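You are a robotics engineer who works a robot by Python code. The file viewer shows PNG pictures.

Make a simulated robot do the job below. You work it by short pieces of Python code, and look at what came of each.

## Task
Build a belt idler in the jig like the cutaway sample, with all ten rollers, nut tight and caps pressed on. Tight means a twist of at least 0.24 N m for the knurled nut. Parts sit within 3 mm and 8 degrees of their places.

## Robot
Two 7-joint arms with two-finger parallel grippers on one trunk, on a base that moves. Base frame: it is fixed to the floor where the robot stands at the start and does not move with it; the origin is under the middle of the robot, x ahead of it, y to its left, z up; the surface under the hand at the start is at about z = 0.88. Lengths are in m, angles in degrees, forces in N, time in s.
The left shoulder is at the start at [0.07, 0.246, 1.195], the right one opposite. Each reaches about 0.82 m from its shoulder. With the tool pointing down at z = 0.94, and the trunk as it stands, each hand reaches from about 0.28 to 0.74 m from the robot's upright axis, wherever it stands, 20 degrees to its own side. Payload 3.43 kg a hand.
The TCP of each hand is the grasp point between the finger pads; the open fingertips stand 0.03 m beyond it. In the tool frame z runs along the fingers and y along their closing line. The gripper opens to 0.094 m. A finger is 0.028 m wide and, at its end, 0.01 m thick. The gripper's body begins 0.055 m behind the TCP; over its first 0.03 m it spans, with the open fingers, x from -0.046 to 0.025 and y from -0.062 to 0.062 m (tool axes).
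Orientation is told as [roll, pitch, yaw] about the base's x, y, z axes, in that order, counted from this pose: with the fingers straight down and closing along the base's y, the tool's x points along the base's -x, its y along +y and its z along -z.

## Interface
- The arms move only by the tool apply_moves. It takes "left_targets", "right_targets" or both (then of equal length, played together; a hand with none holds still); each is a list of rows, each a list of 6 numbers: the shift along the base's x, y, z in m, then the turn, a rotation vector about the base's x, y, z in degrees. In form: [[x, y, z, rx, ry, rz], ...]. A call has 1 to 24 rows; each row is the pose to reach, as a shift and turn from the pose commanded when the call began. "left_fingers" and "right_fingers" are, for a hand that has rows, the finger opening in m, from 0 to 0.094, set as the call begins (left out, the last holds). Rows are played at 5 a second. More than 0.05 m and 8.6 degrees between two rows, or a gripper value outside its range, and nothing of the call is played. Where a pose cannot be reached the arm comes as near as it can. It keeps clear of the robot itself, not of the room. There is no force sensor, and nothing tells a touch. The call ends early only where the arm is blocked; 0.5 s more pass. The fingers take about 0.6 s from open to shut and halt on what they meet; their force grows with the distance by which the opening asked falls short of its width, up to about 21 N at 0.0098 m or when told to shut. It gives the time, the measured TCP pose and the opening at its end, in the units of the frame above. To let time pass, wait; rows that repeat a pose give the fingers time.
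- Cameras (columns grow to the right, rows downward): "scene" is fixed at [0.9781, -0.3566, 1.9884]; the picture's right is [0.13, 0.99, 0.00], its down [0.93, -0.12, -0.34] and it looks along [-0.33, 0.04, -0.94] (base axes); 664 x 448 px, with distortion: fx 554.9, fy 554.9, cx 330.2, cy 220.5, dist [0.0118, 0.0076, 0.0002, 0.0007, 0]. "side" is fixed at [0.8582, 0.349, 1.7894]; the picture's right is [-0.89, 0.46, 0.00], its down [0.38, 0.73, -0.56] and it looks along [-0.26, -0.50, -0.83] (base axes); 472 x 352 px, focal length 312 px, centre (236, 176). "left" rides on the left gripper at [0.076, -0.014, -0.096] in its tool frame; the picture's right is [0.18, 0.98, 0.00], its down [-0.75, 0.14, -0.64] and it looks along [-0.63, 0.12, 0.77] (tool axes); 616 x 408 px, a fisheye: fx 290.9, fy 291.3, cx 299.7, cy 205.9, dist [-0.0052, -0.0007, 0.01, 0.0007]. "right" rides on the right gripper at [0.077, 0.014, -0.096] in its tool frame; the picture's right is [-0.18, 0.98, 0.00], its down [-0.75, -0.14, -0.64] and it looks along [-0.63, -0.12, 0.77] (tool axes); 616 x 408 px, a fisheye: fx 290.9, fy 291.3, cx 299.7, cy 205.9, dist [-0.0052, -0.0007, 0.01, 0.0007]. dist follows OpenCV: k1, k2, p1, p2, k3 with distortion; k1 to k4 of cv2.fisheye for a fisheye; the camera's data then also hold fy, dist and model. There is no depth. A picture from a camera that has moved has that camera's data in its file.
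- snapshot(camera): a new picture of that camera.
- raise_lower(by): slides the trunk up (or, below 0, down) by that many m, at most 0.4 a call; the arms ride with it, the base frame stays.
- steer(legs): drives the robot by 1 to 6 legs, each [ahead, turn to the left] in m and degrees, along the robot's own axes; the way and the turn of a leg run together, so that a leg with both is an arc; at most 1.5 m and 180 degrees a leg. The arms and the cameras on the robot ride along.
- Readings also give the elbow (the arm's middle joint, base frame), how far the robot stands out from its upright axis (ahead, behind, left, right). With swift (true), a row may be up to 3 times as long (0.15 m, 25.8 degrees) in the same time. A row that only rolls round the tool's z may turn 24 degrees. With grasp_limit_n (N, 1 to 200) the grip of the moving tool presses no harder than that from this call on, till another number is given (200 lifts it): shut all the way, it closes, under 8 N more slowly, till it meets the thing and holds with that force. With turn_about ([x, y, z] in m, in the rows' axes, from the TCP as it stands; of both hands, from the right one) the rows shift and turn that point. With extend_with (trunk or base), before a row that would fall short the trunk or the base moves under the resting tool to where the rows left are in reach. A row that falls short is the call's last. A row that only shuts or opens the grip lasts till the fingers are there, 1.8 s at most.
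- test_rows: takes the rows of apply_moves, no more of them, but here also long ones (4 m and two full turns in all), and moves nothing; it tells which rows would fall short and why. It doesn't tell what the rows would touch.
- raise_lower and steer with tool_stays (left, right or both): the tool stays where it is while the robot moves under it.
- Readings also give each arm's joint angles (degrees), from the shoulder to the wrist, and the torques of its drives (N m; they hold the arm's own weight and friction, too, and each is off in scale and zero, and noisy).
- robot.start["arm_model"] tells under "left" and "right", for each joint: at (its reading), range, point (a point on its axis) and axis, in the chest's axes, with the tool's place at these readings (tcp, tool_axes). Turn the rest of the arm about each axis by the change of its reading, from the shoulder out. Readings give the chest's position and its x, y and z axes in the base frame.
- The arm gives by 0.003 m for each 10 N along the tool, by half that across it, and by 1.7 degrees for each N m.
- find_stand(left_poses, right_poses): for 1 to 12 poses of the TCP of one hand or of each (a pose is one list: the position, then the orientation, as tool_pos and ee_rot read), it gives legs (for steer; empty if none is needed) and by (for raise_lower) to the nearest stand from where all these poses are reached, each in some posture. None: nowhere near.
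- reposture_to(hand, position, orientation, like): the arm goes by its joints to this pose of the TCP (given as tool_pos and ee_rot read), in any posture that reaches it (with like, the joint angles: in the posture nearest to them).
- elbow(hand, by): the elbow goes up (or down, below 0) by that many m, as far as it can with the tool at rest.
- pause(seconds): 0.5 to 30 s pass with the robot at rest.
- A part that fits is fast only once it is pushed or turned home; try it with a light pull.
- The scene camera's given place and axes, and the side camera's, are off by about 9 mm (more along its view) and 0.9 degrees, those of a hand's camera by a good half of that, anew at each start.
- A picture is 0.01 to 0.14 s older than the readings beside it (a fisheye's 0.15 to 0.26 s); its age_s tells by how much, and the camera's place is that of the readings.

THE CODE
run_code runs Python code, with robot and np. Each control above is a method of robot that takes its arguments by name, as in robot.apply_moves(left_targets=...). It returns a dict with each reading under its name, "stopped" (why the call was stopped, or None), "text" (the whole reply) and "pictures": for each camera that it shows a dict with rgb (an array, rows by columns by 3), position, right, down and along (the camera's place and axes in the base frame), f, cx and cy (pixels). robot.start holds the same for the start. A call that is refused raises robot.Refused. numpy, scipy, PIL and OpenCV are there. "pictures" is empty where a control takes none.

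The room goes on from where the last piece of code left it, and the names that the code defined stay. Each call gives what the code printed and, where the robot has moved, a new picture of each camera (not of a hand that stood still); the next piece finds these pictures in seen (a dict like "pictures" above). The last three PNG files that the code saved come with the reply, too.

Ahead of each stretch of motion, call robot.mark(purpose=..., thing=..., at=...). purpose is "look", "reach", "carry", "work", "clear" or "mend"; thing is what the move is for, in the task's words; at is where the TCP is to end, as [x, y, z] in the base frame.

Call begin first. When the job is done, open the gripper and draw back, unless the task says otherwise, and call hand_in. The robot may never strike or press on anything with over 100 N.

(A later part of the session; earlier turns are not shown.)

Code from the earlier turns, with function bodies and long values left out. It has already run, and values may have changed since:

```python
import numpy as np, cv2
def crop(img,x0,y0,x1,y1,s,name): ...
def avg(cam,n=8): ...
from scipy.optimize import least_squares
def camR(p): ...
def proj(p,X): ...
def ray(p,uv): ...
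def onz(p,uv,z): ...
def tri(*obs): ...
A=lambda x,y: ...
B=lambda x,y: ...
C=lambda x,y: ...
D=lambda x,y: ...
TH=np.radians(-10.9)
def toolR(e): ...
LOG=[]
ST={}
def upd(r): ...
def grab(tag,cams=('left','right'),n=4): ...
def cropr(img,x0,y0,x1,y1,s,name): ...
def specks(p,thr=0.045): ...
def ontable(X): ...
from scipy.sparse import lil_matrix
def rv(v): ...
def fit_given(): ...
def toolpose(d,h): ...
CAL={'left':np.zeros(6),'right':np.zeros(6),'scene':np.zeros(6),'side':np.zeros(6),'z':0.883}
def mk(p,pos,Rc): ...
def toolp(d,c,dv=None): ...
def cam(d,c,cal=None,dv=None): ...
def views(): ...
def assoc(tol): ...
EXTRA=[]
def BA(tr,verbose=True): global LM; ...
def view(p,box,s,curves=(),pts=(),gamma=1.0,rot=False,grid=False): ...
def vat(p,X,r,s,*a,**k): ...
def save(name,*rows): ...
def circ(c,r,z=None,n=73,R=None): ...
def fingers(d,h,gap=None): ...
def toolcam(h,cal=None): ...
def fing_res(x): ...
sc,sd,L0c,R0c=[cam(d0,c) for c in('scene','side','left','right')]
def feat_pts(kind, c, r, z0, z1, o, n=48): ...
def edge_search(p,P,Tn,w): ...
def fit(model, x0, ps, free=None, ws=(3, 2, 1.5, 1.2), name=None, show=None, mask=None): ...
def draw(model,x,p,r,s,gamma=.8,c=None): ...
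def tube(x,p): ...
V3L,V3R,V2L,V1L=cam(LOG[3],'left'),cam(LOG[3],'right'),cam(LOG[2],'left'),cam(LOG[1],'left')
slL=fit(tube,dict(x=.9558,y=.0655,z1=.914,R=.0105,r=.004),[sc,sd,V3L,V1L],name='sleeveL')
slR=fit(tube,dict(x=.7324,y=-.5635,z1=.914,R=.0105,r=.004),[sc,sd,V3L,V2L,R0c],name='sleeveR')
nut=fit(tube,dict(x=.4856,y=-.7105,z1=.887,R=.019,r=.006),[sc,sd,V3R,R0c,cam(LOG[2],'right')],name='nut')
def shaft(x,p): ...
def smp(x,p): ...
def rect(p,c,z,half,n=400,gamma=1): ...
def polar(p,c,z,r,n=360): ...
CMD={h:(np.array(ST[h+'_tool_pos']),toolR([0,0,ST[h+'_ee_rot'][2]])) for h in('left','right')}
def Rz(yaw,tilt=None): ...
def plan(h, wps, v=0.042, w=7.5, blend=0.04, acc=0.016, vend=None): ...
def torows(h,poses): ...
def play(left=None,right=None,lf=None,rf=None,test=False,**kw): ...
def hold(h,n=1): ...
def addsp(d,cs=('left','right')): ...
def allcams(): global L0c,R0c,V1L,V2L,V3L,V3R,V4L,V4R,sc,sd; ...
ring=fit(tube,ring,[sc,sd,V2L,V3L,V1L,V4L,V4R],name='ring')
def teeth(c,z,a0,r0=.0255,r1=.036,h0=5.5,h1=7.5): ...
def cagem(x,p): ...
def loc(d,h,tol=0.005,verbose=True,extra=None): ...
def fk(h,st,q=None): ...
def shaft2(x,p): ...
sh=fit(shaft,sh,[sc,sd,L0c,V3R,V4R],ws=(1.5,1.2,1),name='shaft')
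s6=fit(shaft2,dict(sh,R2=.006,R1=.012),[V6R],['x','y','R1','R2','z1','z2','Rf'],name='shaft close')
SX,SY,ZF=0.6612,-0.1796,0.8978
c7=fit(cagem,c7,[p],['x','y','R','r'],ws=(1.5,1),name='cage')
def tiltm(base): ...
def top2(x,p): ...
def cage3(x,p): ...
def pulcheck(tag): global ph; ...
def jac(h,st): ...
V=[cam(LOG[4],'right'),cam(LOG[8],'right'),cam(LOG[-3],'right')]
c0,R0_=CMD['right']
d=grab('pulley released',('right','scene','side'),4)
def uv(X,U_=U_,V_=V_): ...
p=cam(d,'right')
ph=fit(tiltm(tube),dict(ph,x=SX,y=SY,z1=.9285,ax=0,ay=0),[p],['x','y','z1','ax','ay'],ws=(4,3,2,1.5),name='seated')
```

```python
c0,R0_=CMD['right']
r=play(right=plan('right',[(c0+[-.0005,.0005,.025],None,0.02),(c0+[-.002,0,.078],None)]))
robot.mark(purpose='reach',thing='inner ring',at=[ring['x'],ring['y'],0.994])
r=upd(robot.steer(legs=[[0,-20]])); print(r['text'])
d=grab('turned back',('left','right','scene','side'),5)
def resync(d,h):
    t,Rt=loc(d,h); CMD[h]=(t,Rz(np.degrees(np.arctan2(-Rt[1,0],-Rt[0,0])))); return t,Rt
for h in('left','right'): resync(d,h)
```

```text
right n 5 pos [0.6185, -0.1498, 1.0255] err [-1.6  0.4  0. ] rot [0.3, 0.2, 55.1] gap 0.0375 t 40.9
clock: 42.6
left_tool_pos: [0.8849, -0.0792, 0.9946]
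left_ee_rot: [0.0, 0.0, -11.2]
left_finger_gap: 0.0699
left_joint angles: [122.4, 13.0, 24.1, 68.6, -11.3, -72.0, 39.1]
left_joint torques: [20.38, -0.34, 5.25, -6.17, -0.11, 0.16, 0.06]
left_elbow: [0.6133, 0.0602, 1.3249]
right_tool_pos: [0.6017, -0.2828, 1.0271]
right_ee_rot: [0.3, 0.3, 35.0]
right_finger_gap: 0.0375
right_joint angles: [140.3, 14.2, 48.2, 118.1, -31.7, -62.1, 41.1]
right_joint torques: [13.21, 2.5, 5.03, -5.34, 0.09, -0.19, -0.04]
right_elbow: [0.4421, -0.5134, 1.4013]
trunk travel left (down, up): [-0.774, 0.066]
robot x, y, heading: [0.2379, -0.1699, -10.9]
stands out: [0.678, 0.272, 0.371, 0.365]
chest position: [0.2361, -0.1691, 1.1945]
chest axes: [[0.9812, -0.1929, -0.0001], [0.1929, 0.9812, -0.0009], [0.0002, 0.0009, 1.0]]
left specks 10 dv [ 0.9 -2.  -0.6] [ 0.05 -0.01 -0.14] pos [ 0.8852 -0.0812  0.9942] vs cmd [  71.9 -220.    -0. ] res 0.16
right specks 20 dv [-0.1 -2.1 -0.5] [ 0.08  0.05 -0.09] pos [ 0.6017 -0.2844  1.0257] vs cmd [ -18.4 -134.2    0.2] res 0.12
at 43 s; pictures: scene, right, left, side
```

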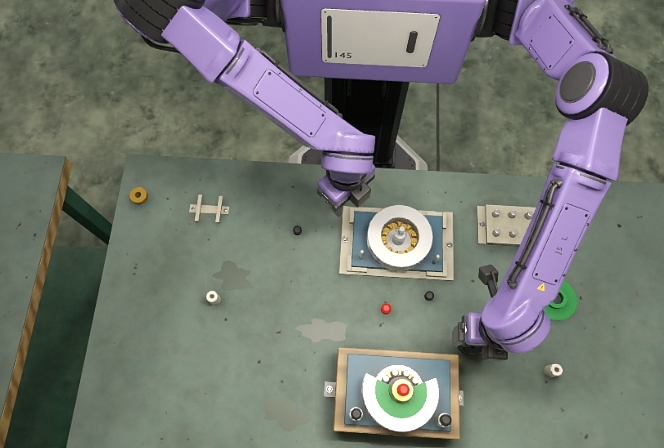

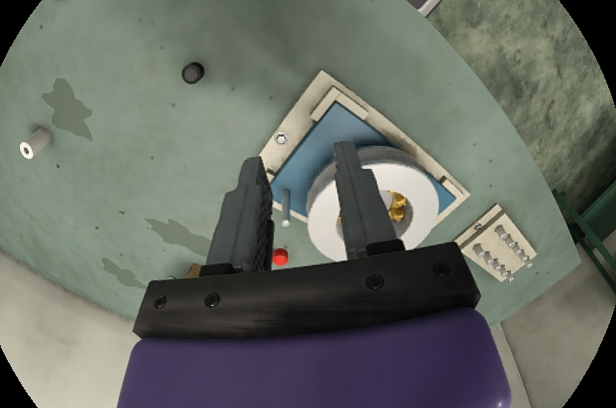

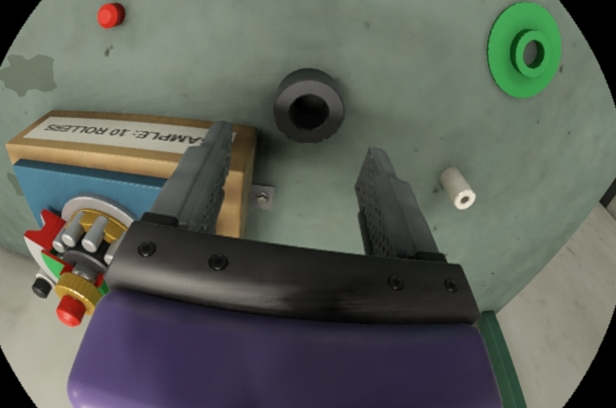

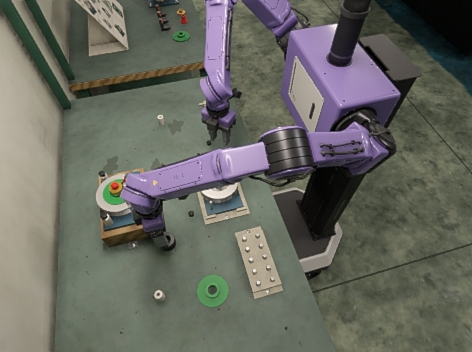

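```python
import inspect,time
for e in LOG:
    for h in('left','right'):
        if h in e and 'sp' not in e[h]: addsp(e,(h,))
fit_given()
def BA(tr,verbose=True,ps=0.0008):
    global LM
    Vs=views(); names=['left','right','scene','side']; nv=len(Vs); nl=len(tr)
    x0=np.r_[np.concatenate([CAL[k] for k in names]),CAL['z'],np.concatenate([d[c].get('dv',np.zeros(6)) for d,c in Vs]),np.concatenate([t[0] for t in tr])]
    ob=[[] for _ in Vs]
    for li,t in enumerate(tr):
        for vi,j in t[1]: ob[vi].append((li,j))
    ob=[np.array(o,int).reshape(-1,2) for o in ob]
    sig=np.r_[([0.004]*3+[np.radians(.5)]*3)*2,([0.009]*3+[np.radians(.9)]*3)*2,0.01,([ps]*3+[0.0009]*3)*nv]
    mu=np.zeros(len(sig));mu[24]=0.878
    o0=25+6*nv
    def f(x):
        L=np.c_[x[o0:].reshape(-1,2),np.full(nl,x[24])]; out=[]
        for vi,(d,c) in enumerate(Vs):
            k=names.index(c);p=cam(d,c,x[6*k:6*k+6],x[25+6*vi:31+6*vi])
            if len(ob[vi]):
                e=(proj(p,L[ob[vi][:,0]])-d[c]['sp'][ob[vi][:,1],:2])/0.2
                n=np.linalg.norm(e,axis=1)+1e-9; e=e*(np.sqrt(4*np.log1p(n*n/4))/n)[:,None]
                out.append(e.ravel())
        out.append((x[:o0]-mu)/sig)
        for g in EXTRA: out.append(g(x))
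        return np.concatenate(out)
    m=len(f(x0)); S=lil_matrix((m,len(x0)),dtype=int); r0=0
    for vi,(d,c) in enumerate(Vs):
        k=names.index(c)
        for li,j in ob[vi]:
            S[r0:r0+2,6*k:6*k+6]=1;S[r0:r0+2,24]=1;S[r0:r0+2,25+6*vi:31+6*vi]=1;S[r0:r0+2,o0+2*li:o0+2*li+2]=1;r0+=2
    nobs=r0
    for i in range(o0): S[r0+i,i]=1
    S[r0+o0:,:25]=1
    from scipy.optimize._numdiff import approx_derivative,group_columns
    S=S.tocsr(); Gc=group_columns(S)
    jc=lambda x:approx_derivative(f,x,method='2-point',abs_step=1e-7,sparsity=(S,Gc)).toarray()
    s=least_squares(f,x0,jac=jc,x_scale=1e-3,max_nfev=25)
    x=s.x; cov=np.linalg.inv(s.jac.T@s.jac); sdv=np.sqrt(np.diag(cov))
    for k,nm in enumerate(names): CAL[nm]=x[6*k:6*k+6]
    CAL['z']=x[24]
    for vi,(d,c) in enumerate(Vs):
        if c in('left','right'): d[c]['dv']=x[25+6*vi:31+6*vi]
    LM=np.c_[x[o0:].reshape(-1,2),np.full(nl,x[24])]
    if verbose:
        print('nobs',nobs//2,'lm',nl,'median px',np.median(np.linalg.norm(s.fun[:nobs].reshape(-1,2),axis=1))*0.2,'z',x[24],sdv[24])
        for k,nm in enumerate(names): print(nm,np.round(x[6*k:6*k+3]*1e3,1),np.round(np.degrees(x[6*k+3:6*k+6]),2),'sd',np.round(sdv[6*k:6*k+3]*1e3,1),np.round(np.degrees(sdv[6*k+3:6*k+6]),2))
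    return s
t0=time.time()
EXTRA[:]=[]; s=BA(assoc(0.003)); print(fing_res(s.x))
EXTRA[:]=[fing_res]; s=BA(assoc(0.003)); print(fing_res(s.x),time.time()-t0)
allcams(); ZT=CAL['z']
print([(i,e['tag']) for i,e in enumerate(LOG)])
```

```text
nobs 405 lm 70 median px 0.09413796454083549 z 0.8726816273747213 0.0025149290292307423
left [ 1.2  0.8 -1.7] [ 0.43 -0.34 -0.23] sd [0.6 0.6 2.5] [0.03 0.04 0.04]
right [ 8.1 -0.  -2.6] [-0.7   0.21  0.41] sd [0.5 0.5 2.5] [0.02 0.02 0.04]
scene [ 4.1 -2.3 -8.8] [-0.15 -0.12  0.03] sd [1.7 1.4 2.6] [0.06 0.08 0.04]
side [-1.4 -2.5 -8.9] [ 0.21 -0.36  0.23] sd [2.4 1.9 2.9] [0.12 0.14 0.06]
[-0.3713  4.3973  0.3028  3.8238  2.3098  4.7003  0.5343  6.1423 -1.6663  4.4355 -0.467   4.1525  1.7126  4.8154  1.6509  3.0212]
nobs 405 lm 70 median px 0.09179236971806906 z 0.8759480937621544 0.0005240404085405476
left [ 0.5  1.4 -5.1] [ 0.43 -0.32 -0.23] sd [0.3 0.3 0.5] [0.03 0.04 0.04]
right [ 7.6 -0.1 -5.9] [-0.7   0.21  0.4 ] sd [0.3 0.3 0.5] [0.02 0.02 0.03]
scene [ 4.9 -2.2 -5.2] [-0.15 -0.12  0.03] sd [1.6 1.3 0.9] [0.06 0.08 0.04]
side [-0.7 -2.  -5.5] [ 0.2  -0.35  0.22] sd [2.4 1.9 1.6] [0.12 0.14 0.05]
[ 0.4525  0.2754  0.9257 -0.711   0.2144  0.1762 -1.0534  1.4537 -0.4635  0.3254  0.3178 -0.1212  0.126   1.0008  0.3145 -1.1241] 6.260679006576538
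[(0, 'start'), (1, 'drive0'), (2, 'drive1'), (3, 'drive2'), (4, 'above cage'), (5, 'cage gripped'), (6, 'cage hover'), (7, 'cage down'), (8, 'cage released'), (9, 'above pulley'), (10, 'pulley moved'), (11, 'turned'), (12, 'above pulley 2'), (13, 'pulley gripped'), (14, 'pulley lifted'), (15, 'pulley hover'), (16, 'pulley hover 2'), (17, 'pulley low'), (18, 'pulley released'), (19, 'turned back')]
at 43 s; pictures: none, as the robot has not moved
```

```python
C_=lambda i,h:cam(LOG[i],h)
print('tips',toolp(LOG[5],'right')[0][2]-ZT,toolp(LOG[17],'right')[0][2])
sh=fit(shaft,dict(sh,zf=.8988,z1=.9393,R2=.0055,z2=.967),[sc,sd,L0c,V3R,V4R,C_(6,'right'),C_(8,'right')],ws=(1.5,1.2,1),name='shaft')
s6=fit(shaft2,dict(s6,x=sh['x'],y=sh['y'],zf=sh['zf'],z1=.9393,z2=.9668),[C_(6,'right'),C_(7,'right'),C_(8,'right')],['x','y','z1','z2','Rf','R1'],ws=(1.5,1.2,1),name='shaft close')
ring=fit(tube,dict(ring,z1=.908),[sc,sd,V2L,V3L,V4L,C_(11,'left'),C_(19,'left'),C_(5,'right')],name='ring')
slL=fit(tube,slL,[sc,V3L,V4L,C_(19,'left')],name='sleeveL')
slR=fit(tube,slR,[sc,V2L,V4R,C_(5,'right'),C_(10,'right'),C_(13,'right'),C_(19,'right')],name='sleeveR')
nut=fit(tube,nut,[sc,sd,V3R,R0c,C_(2,'right')],name='nut')
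def cap(x,p):
    o=p['position'];c=(x['x'],x['y']);z0=x.get('z0',ZT)
    return [feat_pts('far',c,x['R']-.0005,x['z1']-.002,0,o,32),feat_pts('near',c,x['R'],z0,0,o,32),feat_pts('side',c,x['R'],z0+.002,x['z1']-.004,o,24)]
red=fit(cap,dict(x=.7960,y=-.2255,R=.0095,z1=.892),[V2L,V3L,V4L,V4R,C_(5,'right'),C_(18,'right'),C_(19,'left')],name='red')
bkL=fit(cap,dict(x=.7820,y=-.1350,R=.008,z1=.890),[V2L,V3L,V3R,V4R,C_(5,'right'),sd],name='blackL')
bkR=fit(cap,dict(x=.6085,y=-.3820,R=.008,z1=.890),[L0c,R0c,V3R,V1L,C_(19,'right'),C_(7,'right')],name='blackR')
def pin(x,p):
    o=p['position'];c=(x['x'],x['y'])
    return [feat_pts('far',c,x['R']*.85,x['z1']-.0005,0,o,20),feat_pts('near',c,x['R'],x['z0'],0,o,20),feat_pts('side',c,x['R'],x['z0']+.003,x['z1']-.004,o,64)]
pnR=fit(pin,dict(x=.6880,y=-.2603,R=.0035,z0=.895,z1=.94),[L0c,V3R,V1L,V4R,C_(6,'right'),C_(8,'right'),C_(18,'right'),C_(19,'right')],name='pinR')
pnL=fit(pin,dict(x=.7163,y=-.115,R=.0035,z0=.895,z1=.94),[sc,V3R,V1L,V3L,V4R],name='pinL')
def cover(x,p):
    o=p['position'];c=(x['x'],x['y']);z0=x.get('z0',ZT)
    return [feat_pts('far',c,x['R'],z0+x['t'],0,o,72),feat_pts('near',c,x['R'],z0,0,o,72),feat_pts('full',c,x['Rh'],x['z1'],0,o,48),feat_pts('full',c,x['r'],x['z1'],0,o,48)]
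cov=fit(cover,dict(x=.8192,y=.1135,R=.045,t=.002,Rh=.021,r=.013,z1=.887),[L0c,V3L,V4L,C_(11,'left'),C_(19,'left'),sd],name='cover')
save('a.png',[draw(cap,red,C_(19,'left'),22,7),draw(cap,red,C_(18,'right'),22,7),draw(cap,bkR,C_(19,'right'),22,7),draw(cap,bkL,C_(5,'right'),22,7)],[draw(pin,pnR,C_(8,'right'),40,5),draw(pin,pnL,V3L,25,8),draw(cover,cov,C_(11,'left'),65,4)])
```

```text
tips 0.033674582054449065 0.9476526545350696
shaft {'x': 0.6609, 'y': -0.1794, 'Rf': 0.0458, 'zf': 0.8985, 'R1': 0.0123, 'z1': 0.9404, 'R2': 0.0056, 'z2': 0.9663} res 0.2
shaft close {'x': 0.6611, 'y': -0.1791, 'Rf': 0.0462, 'zf': 0.8985, 'R1': 0.0125, 'z1': 0.9389, 'R2': 0.0059, 'z2': 0.9665} res 0.24
ring {'x': 0.8817, 'y': -0.0748, 'z1': 0.9081, 'R': 0.0242, 'r': 0.0128} res 0.33
sleeveL {'x': 0.9543, 'y': 0.0668, 'z1': 0.9127, 'R': 0.0109, 'r': 0.0041} res 0.19
sleeveR {'x': 0.7314, 'y': -0.5617, 'z1': 0.9131, 'R': 0.011, 'r': 0.0042} res 0.21
nut {'x': 0.4858, 'y': -0.709, 'z1': 0.8879, 'R': 0.0175, 'r': 0.0063} res 0.18
red {'x': 0.7953, 'y': -0.2253, 'R': 0.0097, 'z1': 0.891} res 0.18
blackL {'x': 0.781, 'y': -0.1347, 'R': 0.0088, 'z1': 0.8895} res 0.16
blackR {'x': 0.6083, 'y': -0.3819, 'R': 0.0088, 'z1': 0.8895} res 0.18
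pinR {'x': 0.6879, 'y': -0.26, 'R': 0.0039, 'z0': 0.893, 'z1': 0.9406} res 0.18
pinL {'x': 0.7165, 'y': -0.1147, 'R': 0.0039, 'z0': 0.8931, 'z1': 0.936} res 0.15
cover {'x': 0.8183, 'y': 0.1141, 'R': 0.0442, 't': 0.002, 'Rh': 0.0207, 'r': 0.0127, 'z1': 0.8873} res 0.16
at 43 s; pictures: a.png
```

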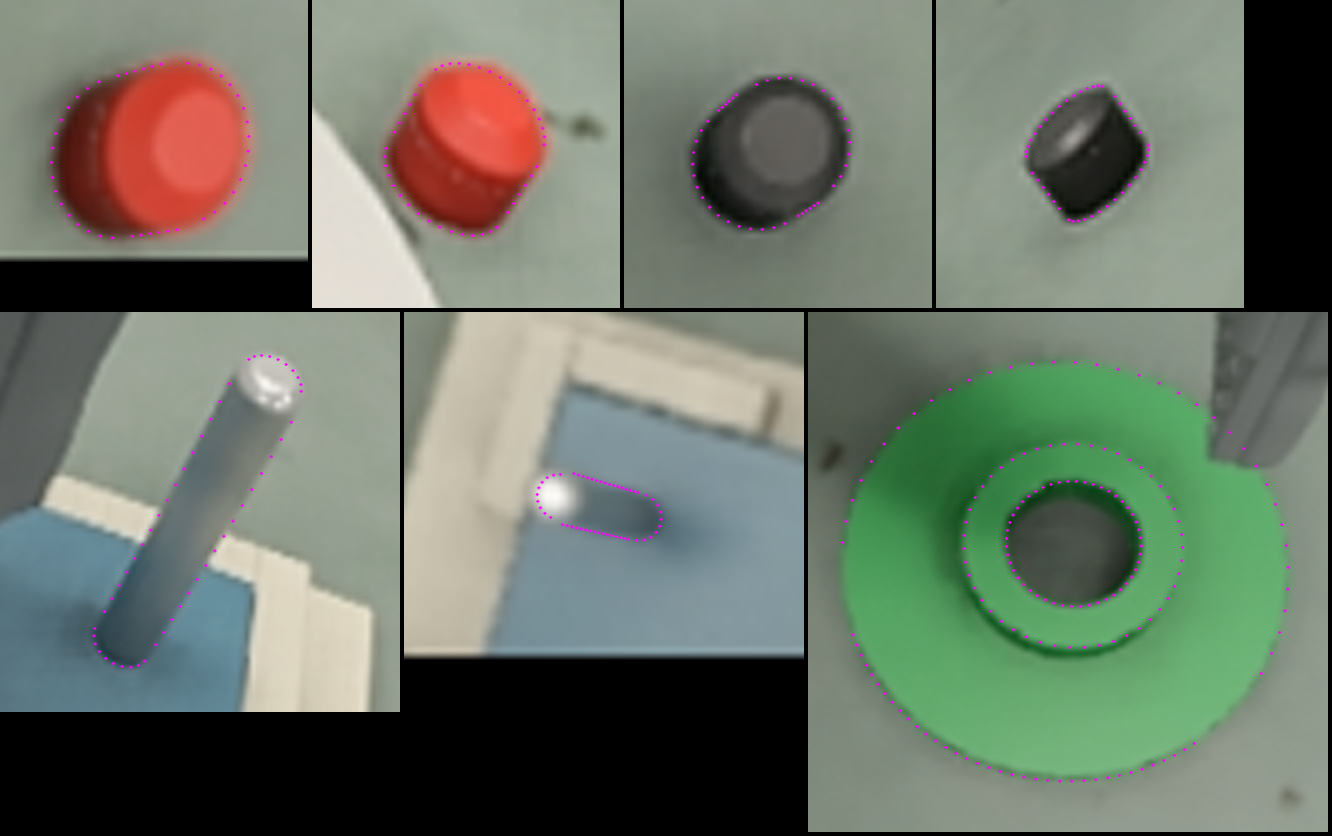

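```python
SX,SY,ZF=0.6610,-0.1792,0.8985; TIP=0.0335
d=LOG[19]
for h in('left','right'): resync(d,h)
CMD['right']=(CMD['right'][0],toolR([.3,.3,35.]))
robot.mark(purpose='reach',thing='inner ring',at=[ring['x'],ring['y'],0.9325])
pl=plan('left',[((ring['x'],ring['y'],0.965),-11,.02),((ring['x'],ring['y'],0.932),-11,0.012)])
pr=plan('right',[((slR['x']-.02,slR['y']+.04,1.01),35),((slR['x'],slR['y'],0.972),35)],acc=.02,v=.047)
print(len(pl),len(pr))
r=play(pl,pr,rf=0.042)
d=grab('at ring',('left','right'),4); t,Rt=loc(d,'left'); p=cam(d,'left'); loc(d,'right')
rg=fit(tube,ring,[p],['x','y'],name='ring'); print(Rt.T@(np.array([rg['x'],rg['y'],rg['z1']])-t))
save('a.png',view(p,(200,80,420,260),5,[circ([rg['x'],rg['y'],rg['z1']],rg['R'])]+fingers(d,'left'),rot=True,gamma=.6))
```

```text
left specks 13 dv [ 0.7 -2.1 -0.4] [ 0.05 -0.   -0.12] pos [ 0.885  -0.0813  0.9944] vs cmd [-0.2 -0.1  0.2] res 0.12
right specks 26 dv [ 0.1 -1.6 -0. ] [ 0.08  0.05 -0.08] pos [ 0.6019 -0.284   1.0261] vs cmd [0.2 0.4 0.5] res 0.1
5 9
left n 9 pos [0.8826, -0.0729, 0.9334] err [0.9 1.9 1.4] rot [0.0, 0.1, -10.8] gap 0.0699 t 45.1
right n 9 pos [0.7311, -0.561, 0.9721] err [-0.3  0.7  0.1] rot [0.0, 0.2, 35.0] gap 0.0426 t 45.1
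left specks 9 dv [-0.3 -0.5 -0.6] [-0.01 -0.   -0.01] pos [ 0.882  -0.073   0.9324] vs cmd [0.3 1.8 0.4] res 0.14
right specks 10 dv [ 0.1  0.5 -0. ] [0.01 0.01 0.  ] pos [ 0.732  -0.5606  0.9729] vs cmd [0.6 1.1 0.9] res 0.1
ring {'x': 0.8816, 'y': -0.0749, 'z1': 0.9081, 'R': 0.0242, 'r': 0.0128} res 0.38
[ 0.0001 -0.002   0.0243]
at 45 s; pictures: scene, right, left, side, a.png
```

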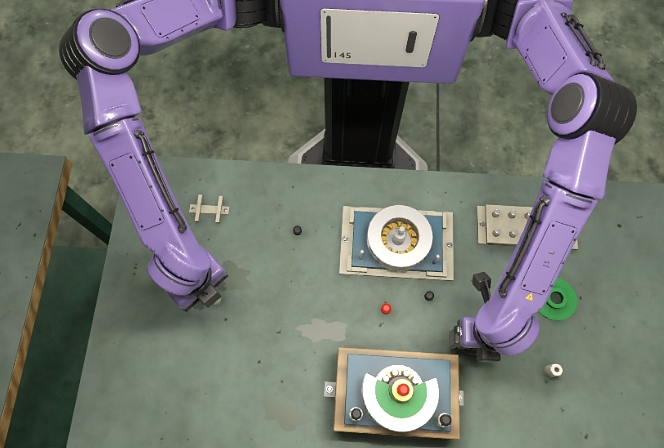

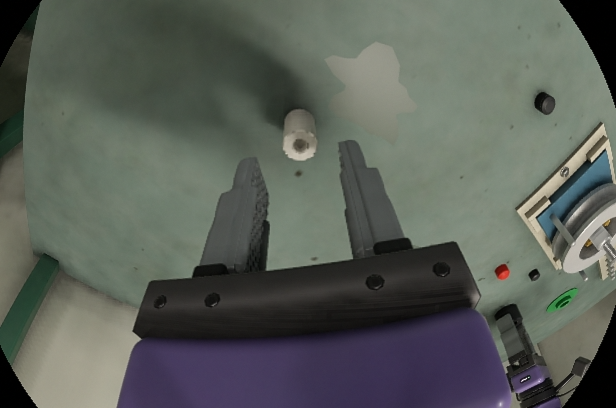

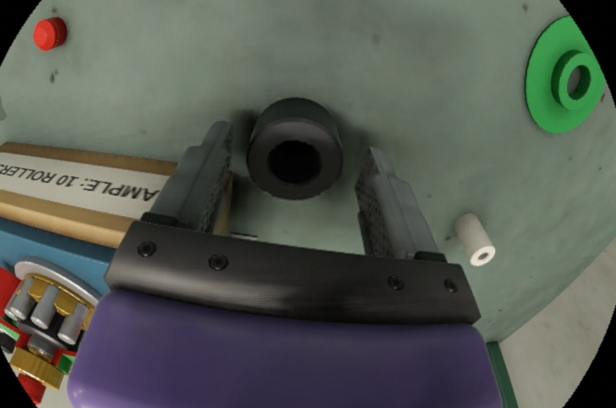

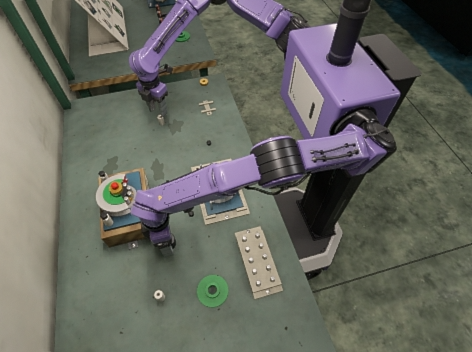

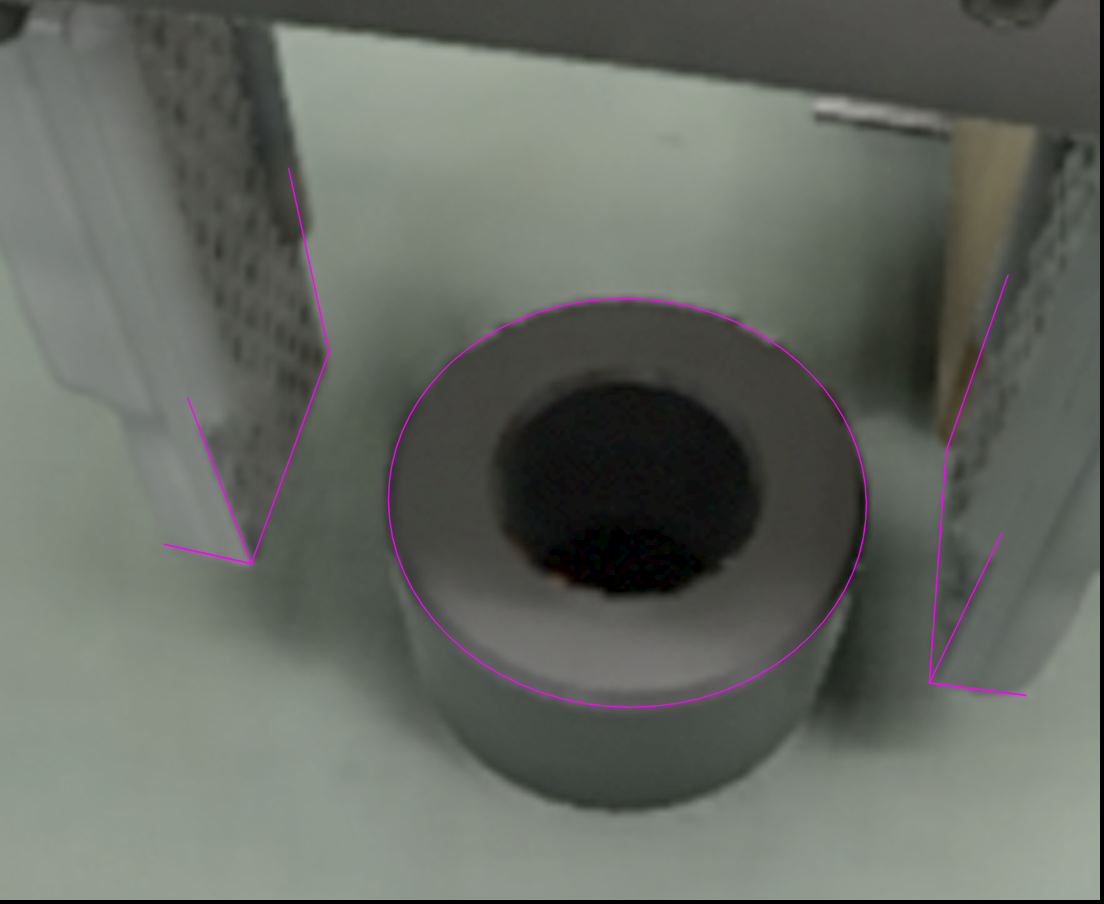

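```python
c0=CMD['left'][0]
r=play(left=plan('left',[(c0+[-.0004,-.0018,-.002],None)]))
r=play(left=hold('left'),lf=0.03)
d=grab('ring gripped',('left',),3); t,Rt=loc(d,'left'); p=cam(d,'left')
rg=fit(tube,rg,[p],['x','y'],name='ring'); inhR=Rt.T@(np.array([rg['x'],rg['y'],rg['z1']])-t); print(inhR)
YL=-25
T0=np.array([SX,SY,0])-(Rz(YL)@inhR)*[1,1,0]
zh=0.9665+0.005+0.032+inhR[2]
robot.mark(purpose='carry',thing='inner ring',at=[T0[0],T0[1],0.964])
c0=CMD['left'][0]
pl=plan('left',[((c0[0]-.003,c0[1]+.003,0.985),-11,.025),((0.80,-0.10,1.045),-16),((T0[0]+.004,T0[1]+.002,1.05),YL),((T0[0],T0[1],zh),YL,.012)],blend=0.03)
print(np.array([q[0] for q in pl]))
rr=play(left=pl,test=True)
if 'every row' in rr['text']:
    r=play(left=pl)
    d=grab('ring hover',('left','scene'),4); t,Rt=loc(d,'left'); p=cam(d,'left'); w=t+Rt@inhR
    rh=fit(tiltm(tube),dict(rg,x=w[0],y=w[1],z1=w[2],ax=0,ay=0,H=.032),[p],['x','y','z1','ax','ay'],name='held'); print(w,np.degrees([rh['ax'],rh['ay']]))
    save('a.png',view(p,(180,0,440,260),4,[circ([rh['x'],rh['y'],rh['z1']],rh['R']),circ([SX,SY,.9389],.0125),circ([SX,SY,.9292],.0373),circ([SX,SY,.9292],.065)],rot=True,gamma=.6))
```

```text
left n 1 pos [0.8824, -0.0742, 0.931] err [1.1 2.4 1. ] rot [0.0, 0.1, -10.8] gap 0.0699 t 45.8
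left n 1 pos [0.8819, -0.0742, 0.9308] err [0.6 2.4 0.8] rot [0.0, 0.1, -10.8] gap 0.0491 t 46.3
left specks 9 dv [-0.3 -0.2  0. ] [-0.02 -0.    0.01] pos [ 0.8815 -0.0748  0.931 ] vs cmd [0.2 1.8 1. ] res 0.2
ring {'x': 0.8816, 'y': -0.0749, 'z1': 0.9081, 'R': 0.0242, 'r': 0.0128} res 0.39
[-0.0001 -0.0001  0.0229]
[[ 0.8804 -0.0757  0.9458]
 [ 0.8786 -0.0747  0.9686]
 [ 0.8702 -0.0765  0.9884]
 [ 0.8461 -0.0845  1.0097]
 [ 0.8161 -0.0947  1.0323]
 [ 0.7842 -0.1092  1.0449]
 [ 0.7505 -0.1283  1.0468]
 [ 0.718  -0.1468  1.048 ]
 [ 0.6922 -0.1615  1.049 ]
 [ 0.6736 -0.1721  1.0497]
 [ 0.6652 -0.1768  1.0454]
 [ 0.6625 -0.1783  1.0357]
 [ 0.6609 -0.1791  1.0264]]
13 rows; every row is in reach
left n 13 pos [0.6603, -0.177, 1.0263] err [-0.6  2.1 -0.1] rot [0.2, 0.2, -24.8] gap 0.0491 t 49.4
left specks 21 dv [-0.1 -0.1  1.9] [-0.01  0.01 -0.02] pos [ 0.6608 -0.1768  1.0282] vs cmd [-0.2  2.2  1.8] res 0.11
held {'x': 0.6604, 'y': -0.1768, 'z1': 1.0057, 'R': 0.0242, 'r': 0.0128, 'ax': -0.0004, 'ay': -0.0195, 'H': 0.032} res 0.18
[ 0.6608 -0.1769  1.0053] [-0.0243 -1.1161]
at 49 s; pictures: scene, left, side, a.png
```

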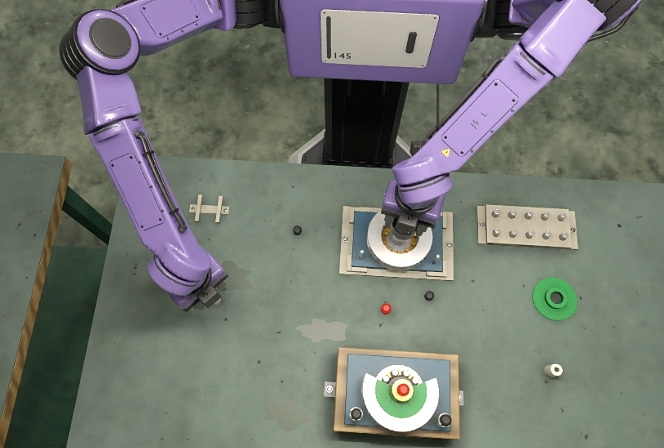

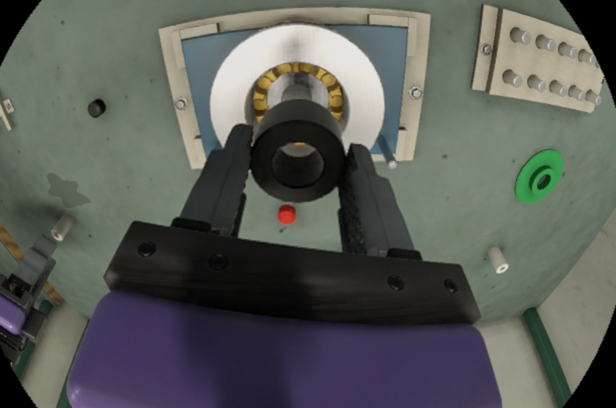

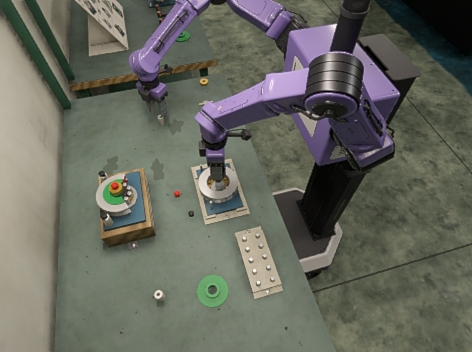

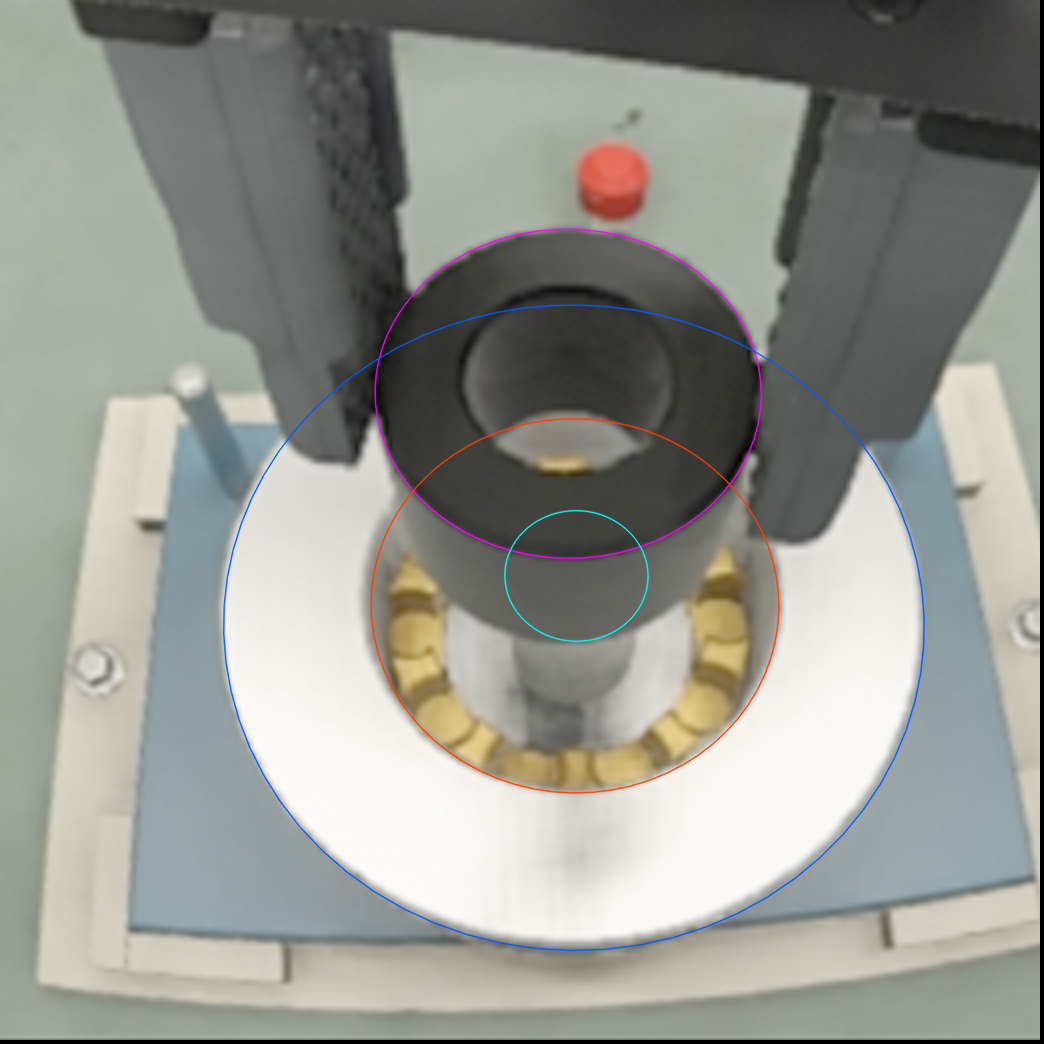

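```python
def rebias(h,b): CMD[h]=(CMD[h][0]+np.array(b),CMD[h][1])
rebias('left',[0,0.002,0.001])
r=play(left=plan('left',[((SX+.0002,SY,1.012),None,.012),((SX+.0002,SY,0.9988),None,.008)]))
d=grab('ring hover 2',('left',),4); t,Rt=loc(d,'left'); p=cam(d,'left'); w=t+Rt@inhR
rh=fit(tiltm(tube),dict(rg,x=w[0],y=w[1],z1=w[2],ax=0,ay=0,H=.032),[p],['x','y','z1','ax','ay'],name='held'); print(w,np.degrees([rh['ax'],rh['ay']]))
def nearonly(x,p):
    o=p['position'];c=(x['x'],x['y']); return [feat_pts((-80,80),c,x['R'],x['z1'],0,o,96),feat_pts((-80,80),c,x['r'],x['z1'],0,o,96)]
pp=fit(nearonly,dict(x=SX,y=SY,R=.065,r=.038,z1=.9295),[p,C_(-2,'left')],['x','y','R','r'],name='pulley')
save('a.png',view(p,(190,30,410,230),5,[circ([rh['x'],rh['y'],rh['z1']],rh['R']),circ([SX,SY,ZF],.0125),circ([SX,SY,.9665],.0053)]+teeth([SX,SY],.9145,25.1),rot=True,gamma=.6))
```

```text
left n 4 pos [0.662, -0.1808, 0.9985] err [ 0.8 -1.6 -0.3] rot [0.2, 0.1, -24.8] gap 0.0491 t 50.7
left specks 20 dv [-0.6 -0.2  0.8] [-0.02  0.02  0.01] pos [ 0.6613 -0.18    0.9992] vs cmd [ 0.1 -0.8  0.4] res 0.12
held {'x': 0.6609, 'y': -0.18, 'z1': 0.9769, 'R': 0.0242, 'r': 0.0128, 'ax': 0.0025, 'ay': -0.0174, 'H': 0.032} res 0.18
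[ 0.6614 -0.1801  0.9763] [ 0.1449 -0.997 ]
pulley {'x': 0.6626, 'y': -0.1789, 'R': 0.0648, 'r': 0.0386, 'z1': 0.9295} res 0.17
at 51 s; pictures: scene, left, side, a.png
```

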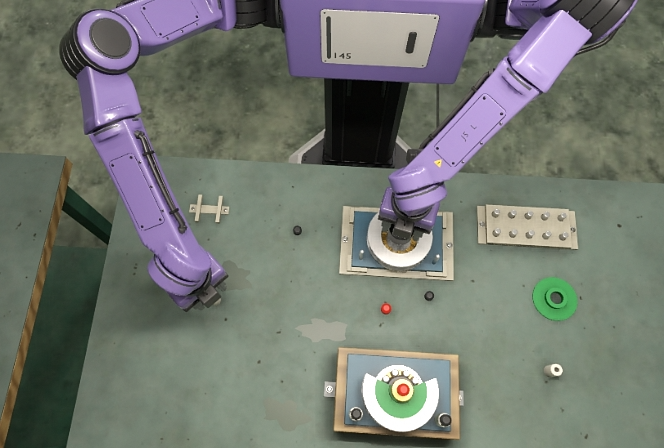

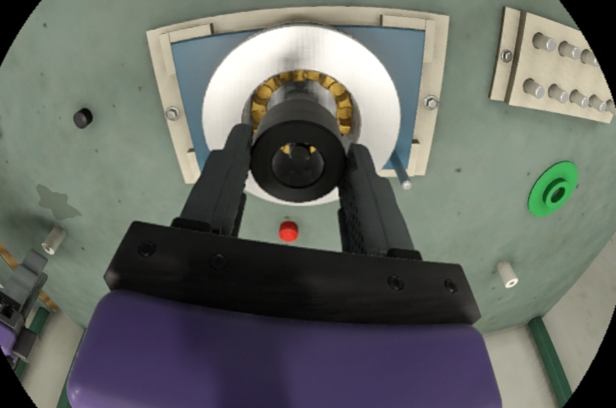

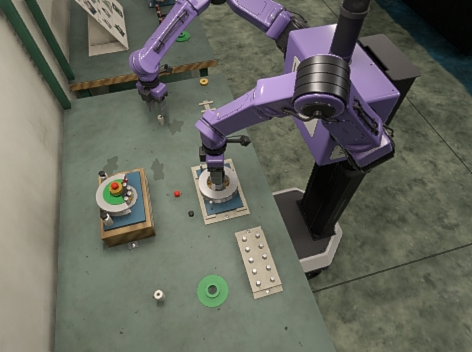

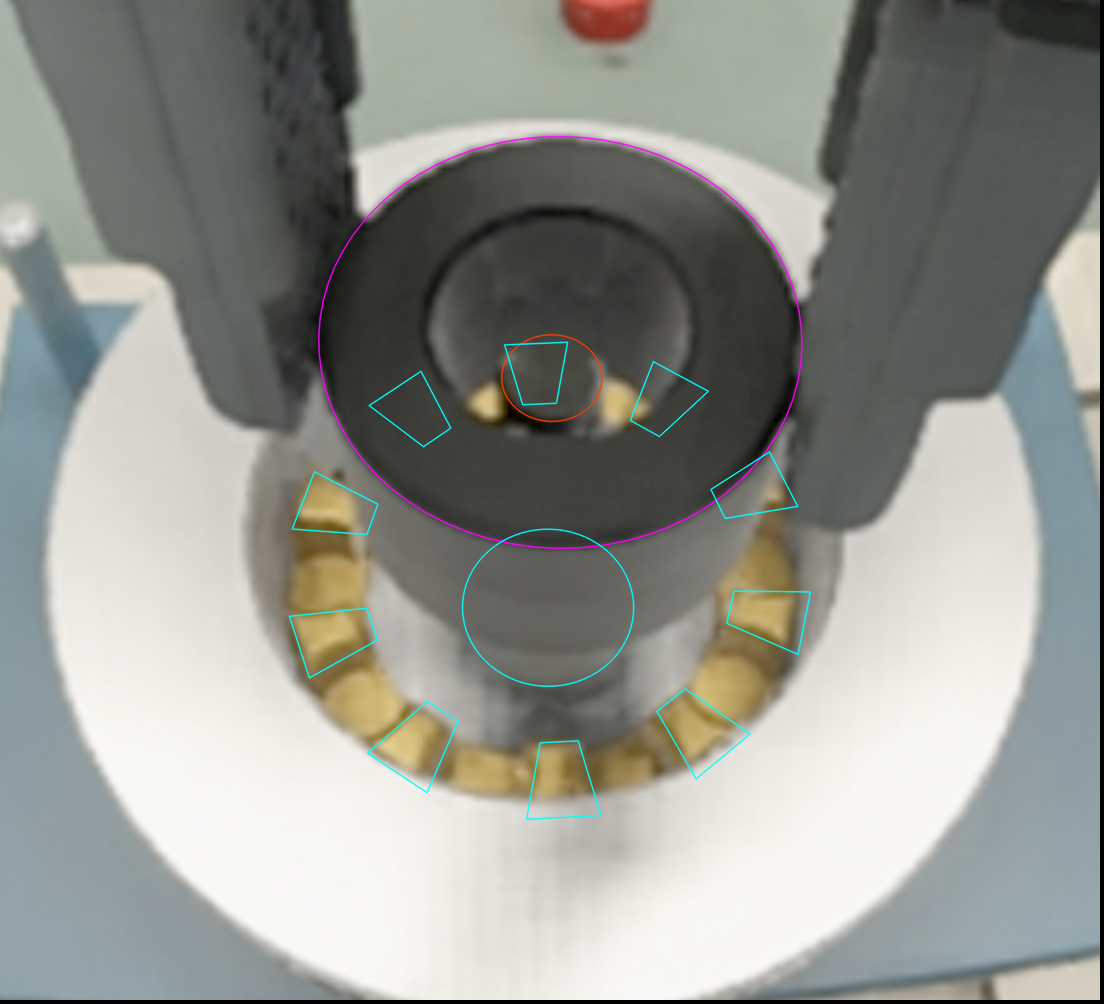

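```python
def force(h,st,st0):
    J=jac(h,st); dt=np.array(st[h+'_joint torques'])-np.array(st0[h+'_joint torques'])
    return -np.linalg.lstsq(J[:,:6].T,dt[:6],rcond=None)[0]
st0=dict(ST)
c0=CMD['left'][0]
r=play(left=plan('left',[(c0+[-.0002,.0007,-.004],None,.003),(c0+[-.0002,.0007,-.0342],None,.006)]))
print('force on hand',force('left',ST,st0))
d=grab('ring low',('left',),4); t,Rt=loc(d,'left'); p=cam(d,'left'); w=t+Rt@inhR; print(w)
save('a.png',view(p,(190,40,410,240),5,[circ(w,rh['R']),circ([SX,SY,.9665],.0053)],rot=True,gamma=.6))
```

```text
left n 7 pos [0.6615, -0.1789, 0.9644] err [ 0.5 -0.4 -0.2] rot [0.1, 0.1, -24.8] gap 0.0491 t 52.6
force on hand [ 0.1336 -0.2915  0.8414]
left specks 17 dv [ 0.1 -0.4 -0.5] [ 0.02  0.01 -0.02] pos [ 0.661  -0.1791  0.9641] vs cmd [ 0.  -0.6 -0.5] res 0.13
[ 0.6611 -0.1792  0.9412]
at 53 s; pictures: scene, left, side, a.png
```

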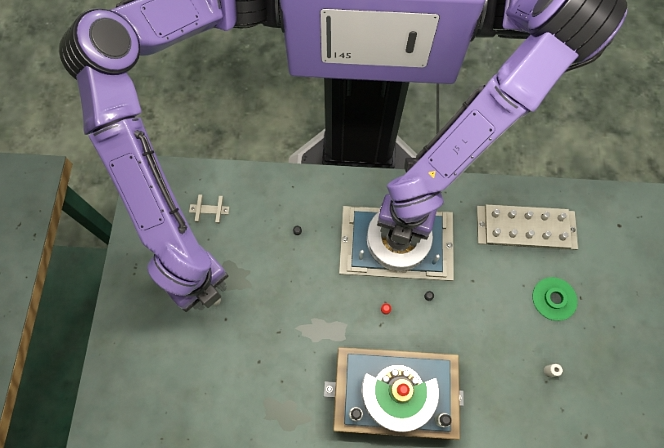

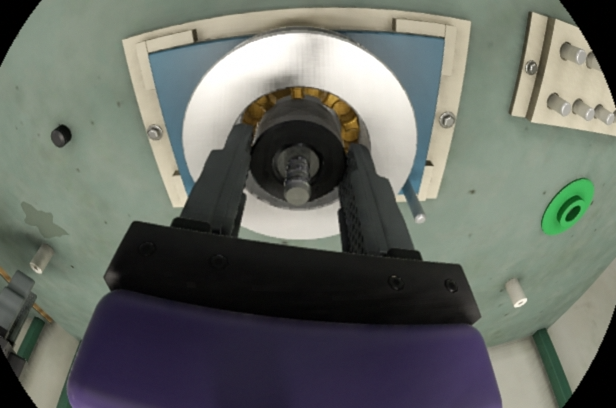

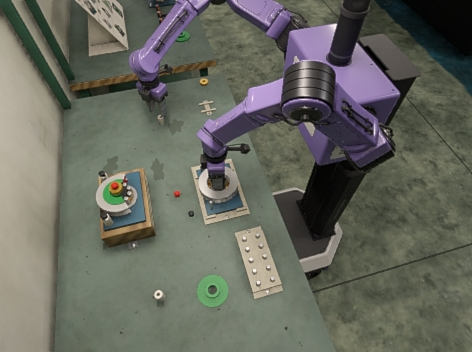

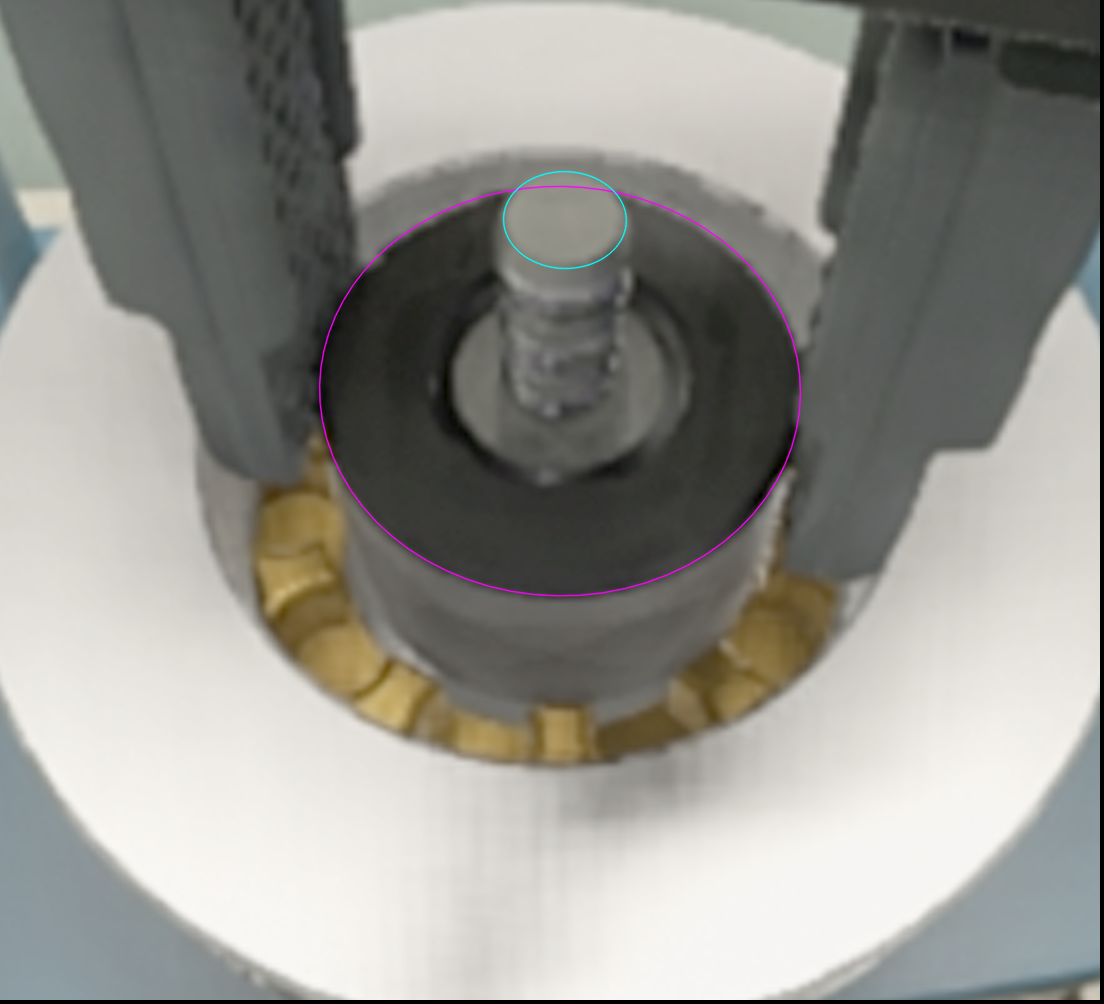

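```python
robot.mark(purpose='clear',thing='inner ring',at=list(CMD['left'][0]))
r=play(left=hold('left',2),lf=0.06)
d=grab('ring released',('left','scene','side'),5); t,Rt=loc(d,'left'); p=cam(d,'left')
rs=fit(top2,dict(rg,x=SX,y=SY,z1=.9305),[p],['x','y','z1'],name='ring')
pp=fit(top2,dict(x=SX,y=SY,R=.065,r=.038,z1=.9295),[p],['x','y','R','r'],name='pulley')
def cyl(x,p):
    o=p['position'];c=(x['x'],x['y'])
    return [feat_pts('full',c,x['R']-.0004,x['z1']-.0005,0,o,24),feat_pts('side',c,x['R'],x['z0']+.002,x['z1']-.003,o,32)]
IR=[i for i,e in enumerate(LOG) if e['tag'] in('ring hover','ring hover 2','ring released')]
r00=np.array([0.6308,0.0343]); r14=np.array([0.6979,0.1594])
ev=np.array([np.sin(np.radians(13)),np.cos(np.radians(13))])
Vw=[L0c,V1L,sc,C_(IR[0],'left'),C_(IR[1],'left'),C_(IR[2],'left')]
save('a.png',[rect(q,(0.665,0.097),0.902,0.09,450) for q in(Vw[0],Vw[2],Vw[3])],[view(Vw[3],(465,0,616,120),5,rot=True),view(p,(200,40,400,230),3,rot=True,gamma=.6)])
```

```text
left n 2 pos [0.6614, -0.179, 0.9649] err [ 0.4 -0.5  0.3] rot [0.0, 0.1, -24.7] gap 0.0593 t 53.3
left specks 17 dv [ 0.2 -0.5 -0.4] [-0.01 -0.   -0.03] pos [ 0.6609 -0.1793  0.9646] vs cmd [-0.1 -0.8  0. ] res 0.12
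ring {'x': 0.6602, 'y': -0.1789, 'z1': 0.9318, 'R': 0.0242, 'r': 0.0128} res 0.29
pulley {'x': 0.6627, 'y': -0.1798, 'R': 0.0649, 'r': 0.0387, 'z1': 0.9295} res 0.17
at 53 s; pictures: scene, left, side, a.png
```

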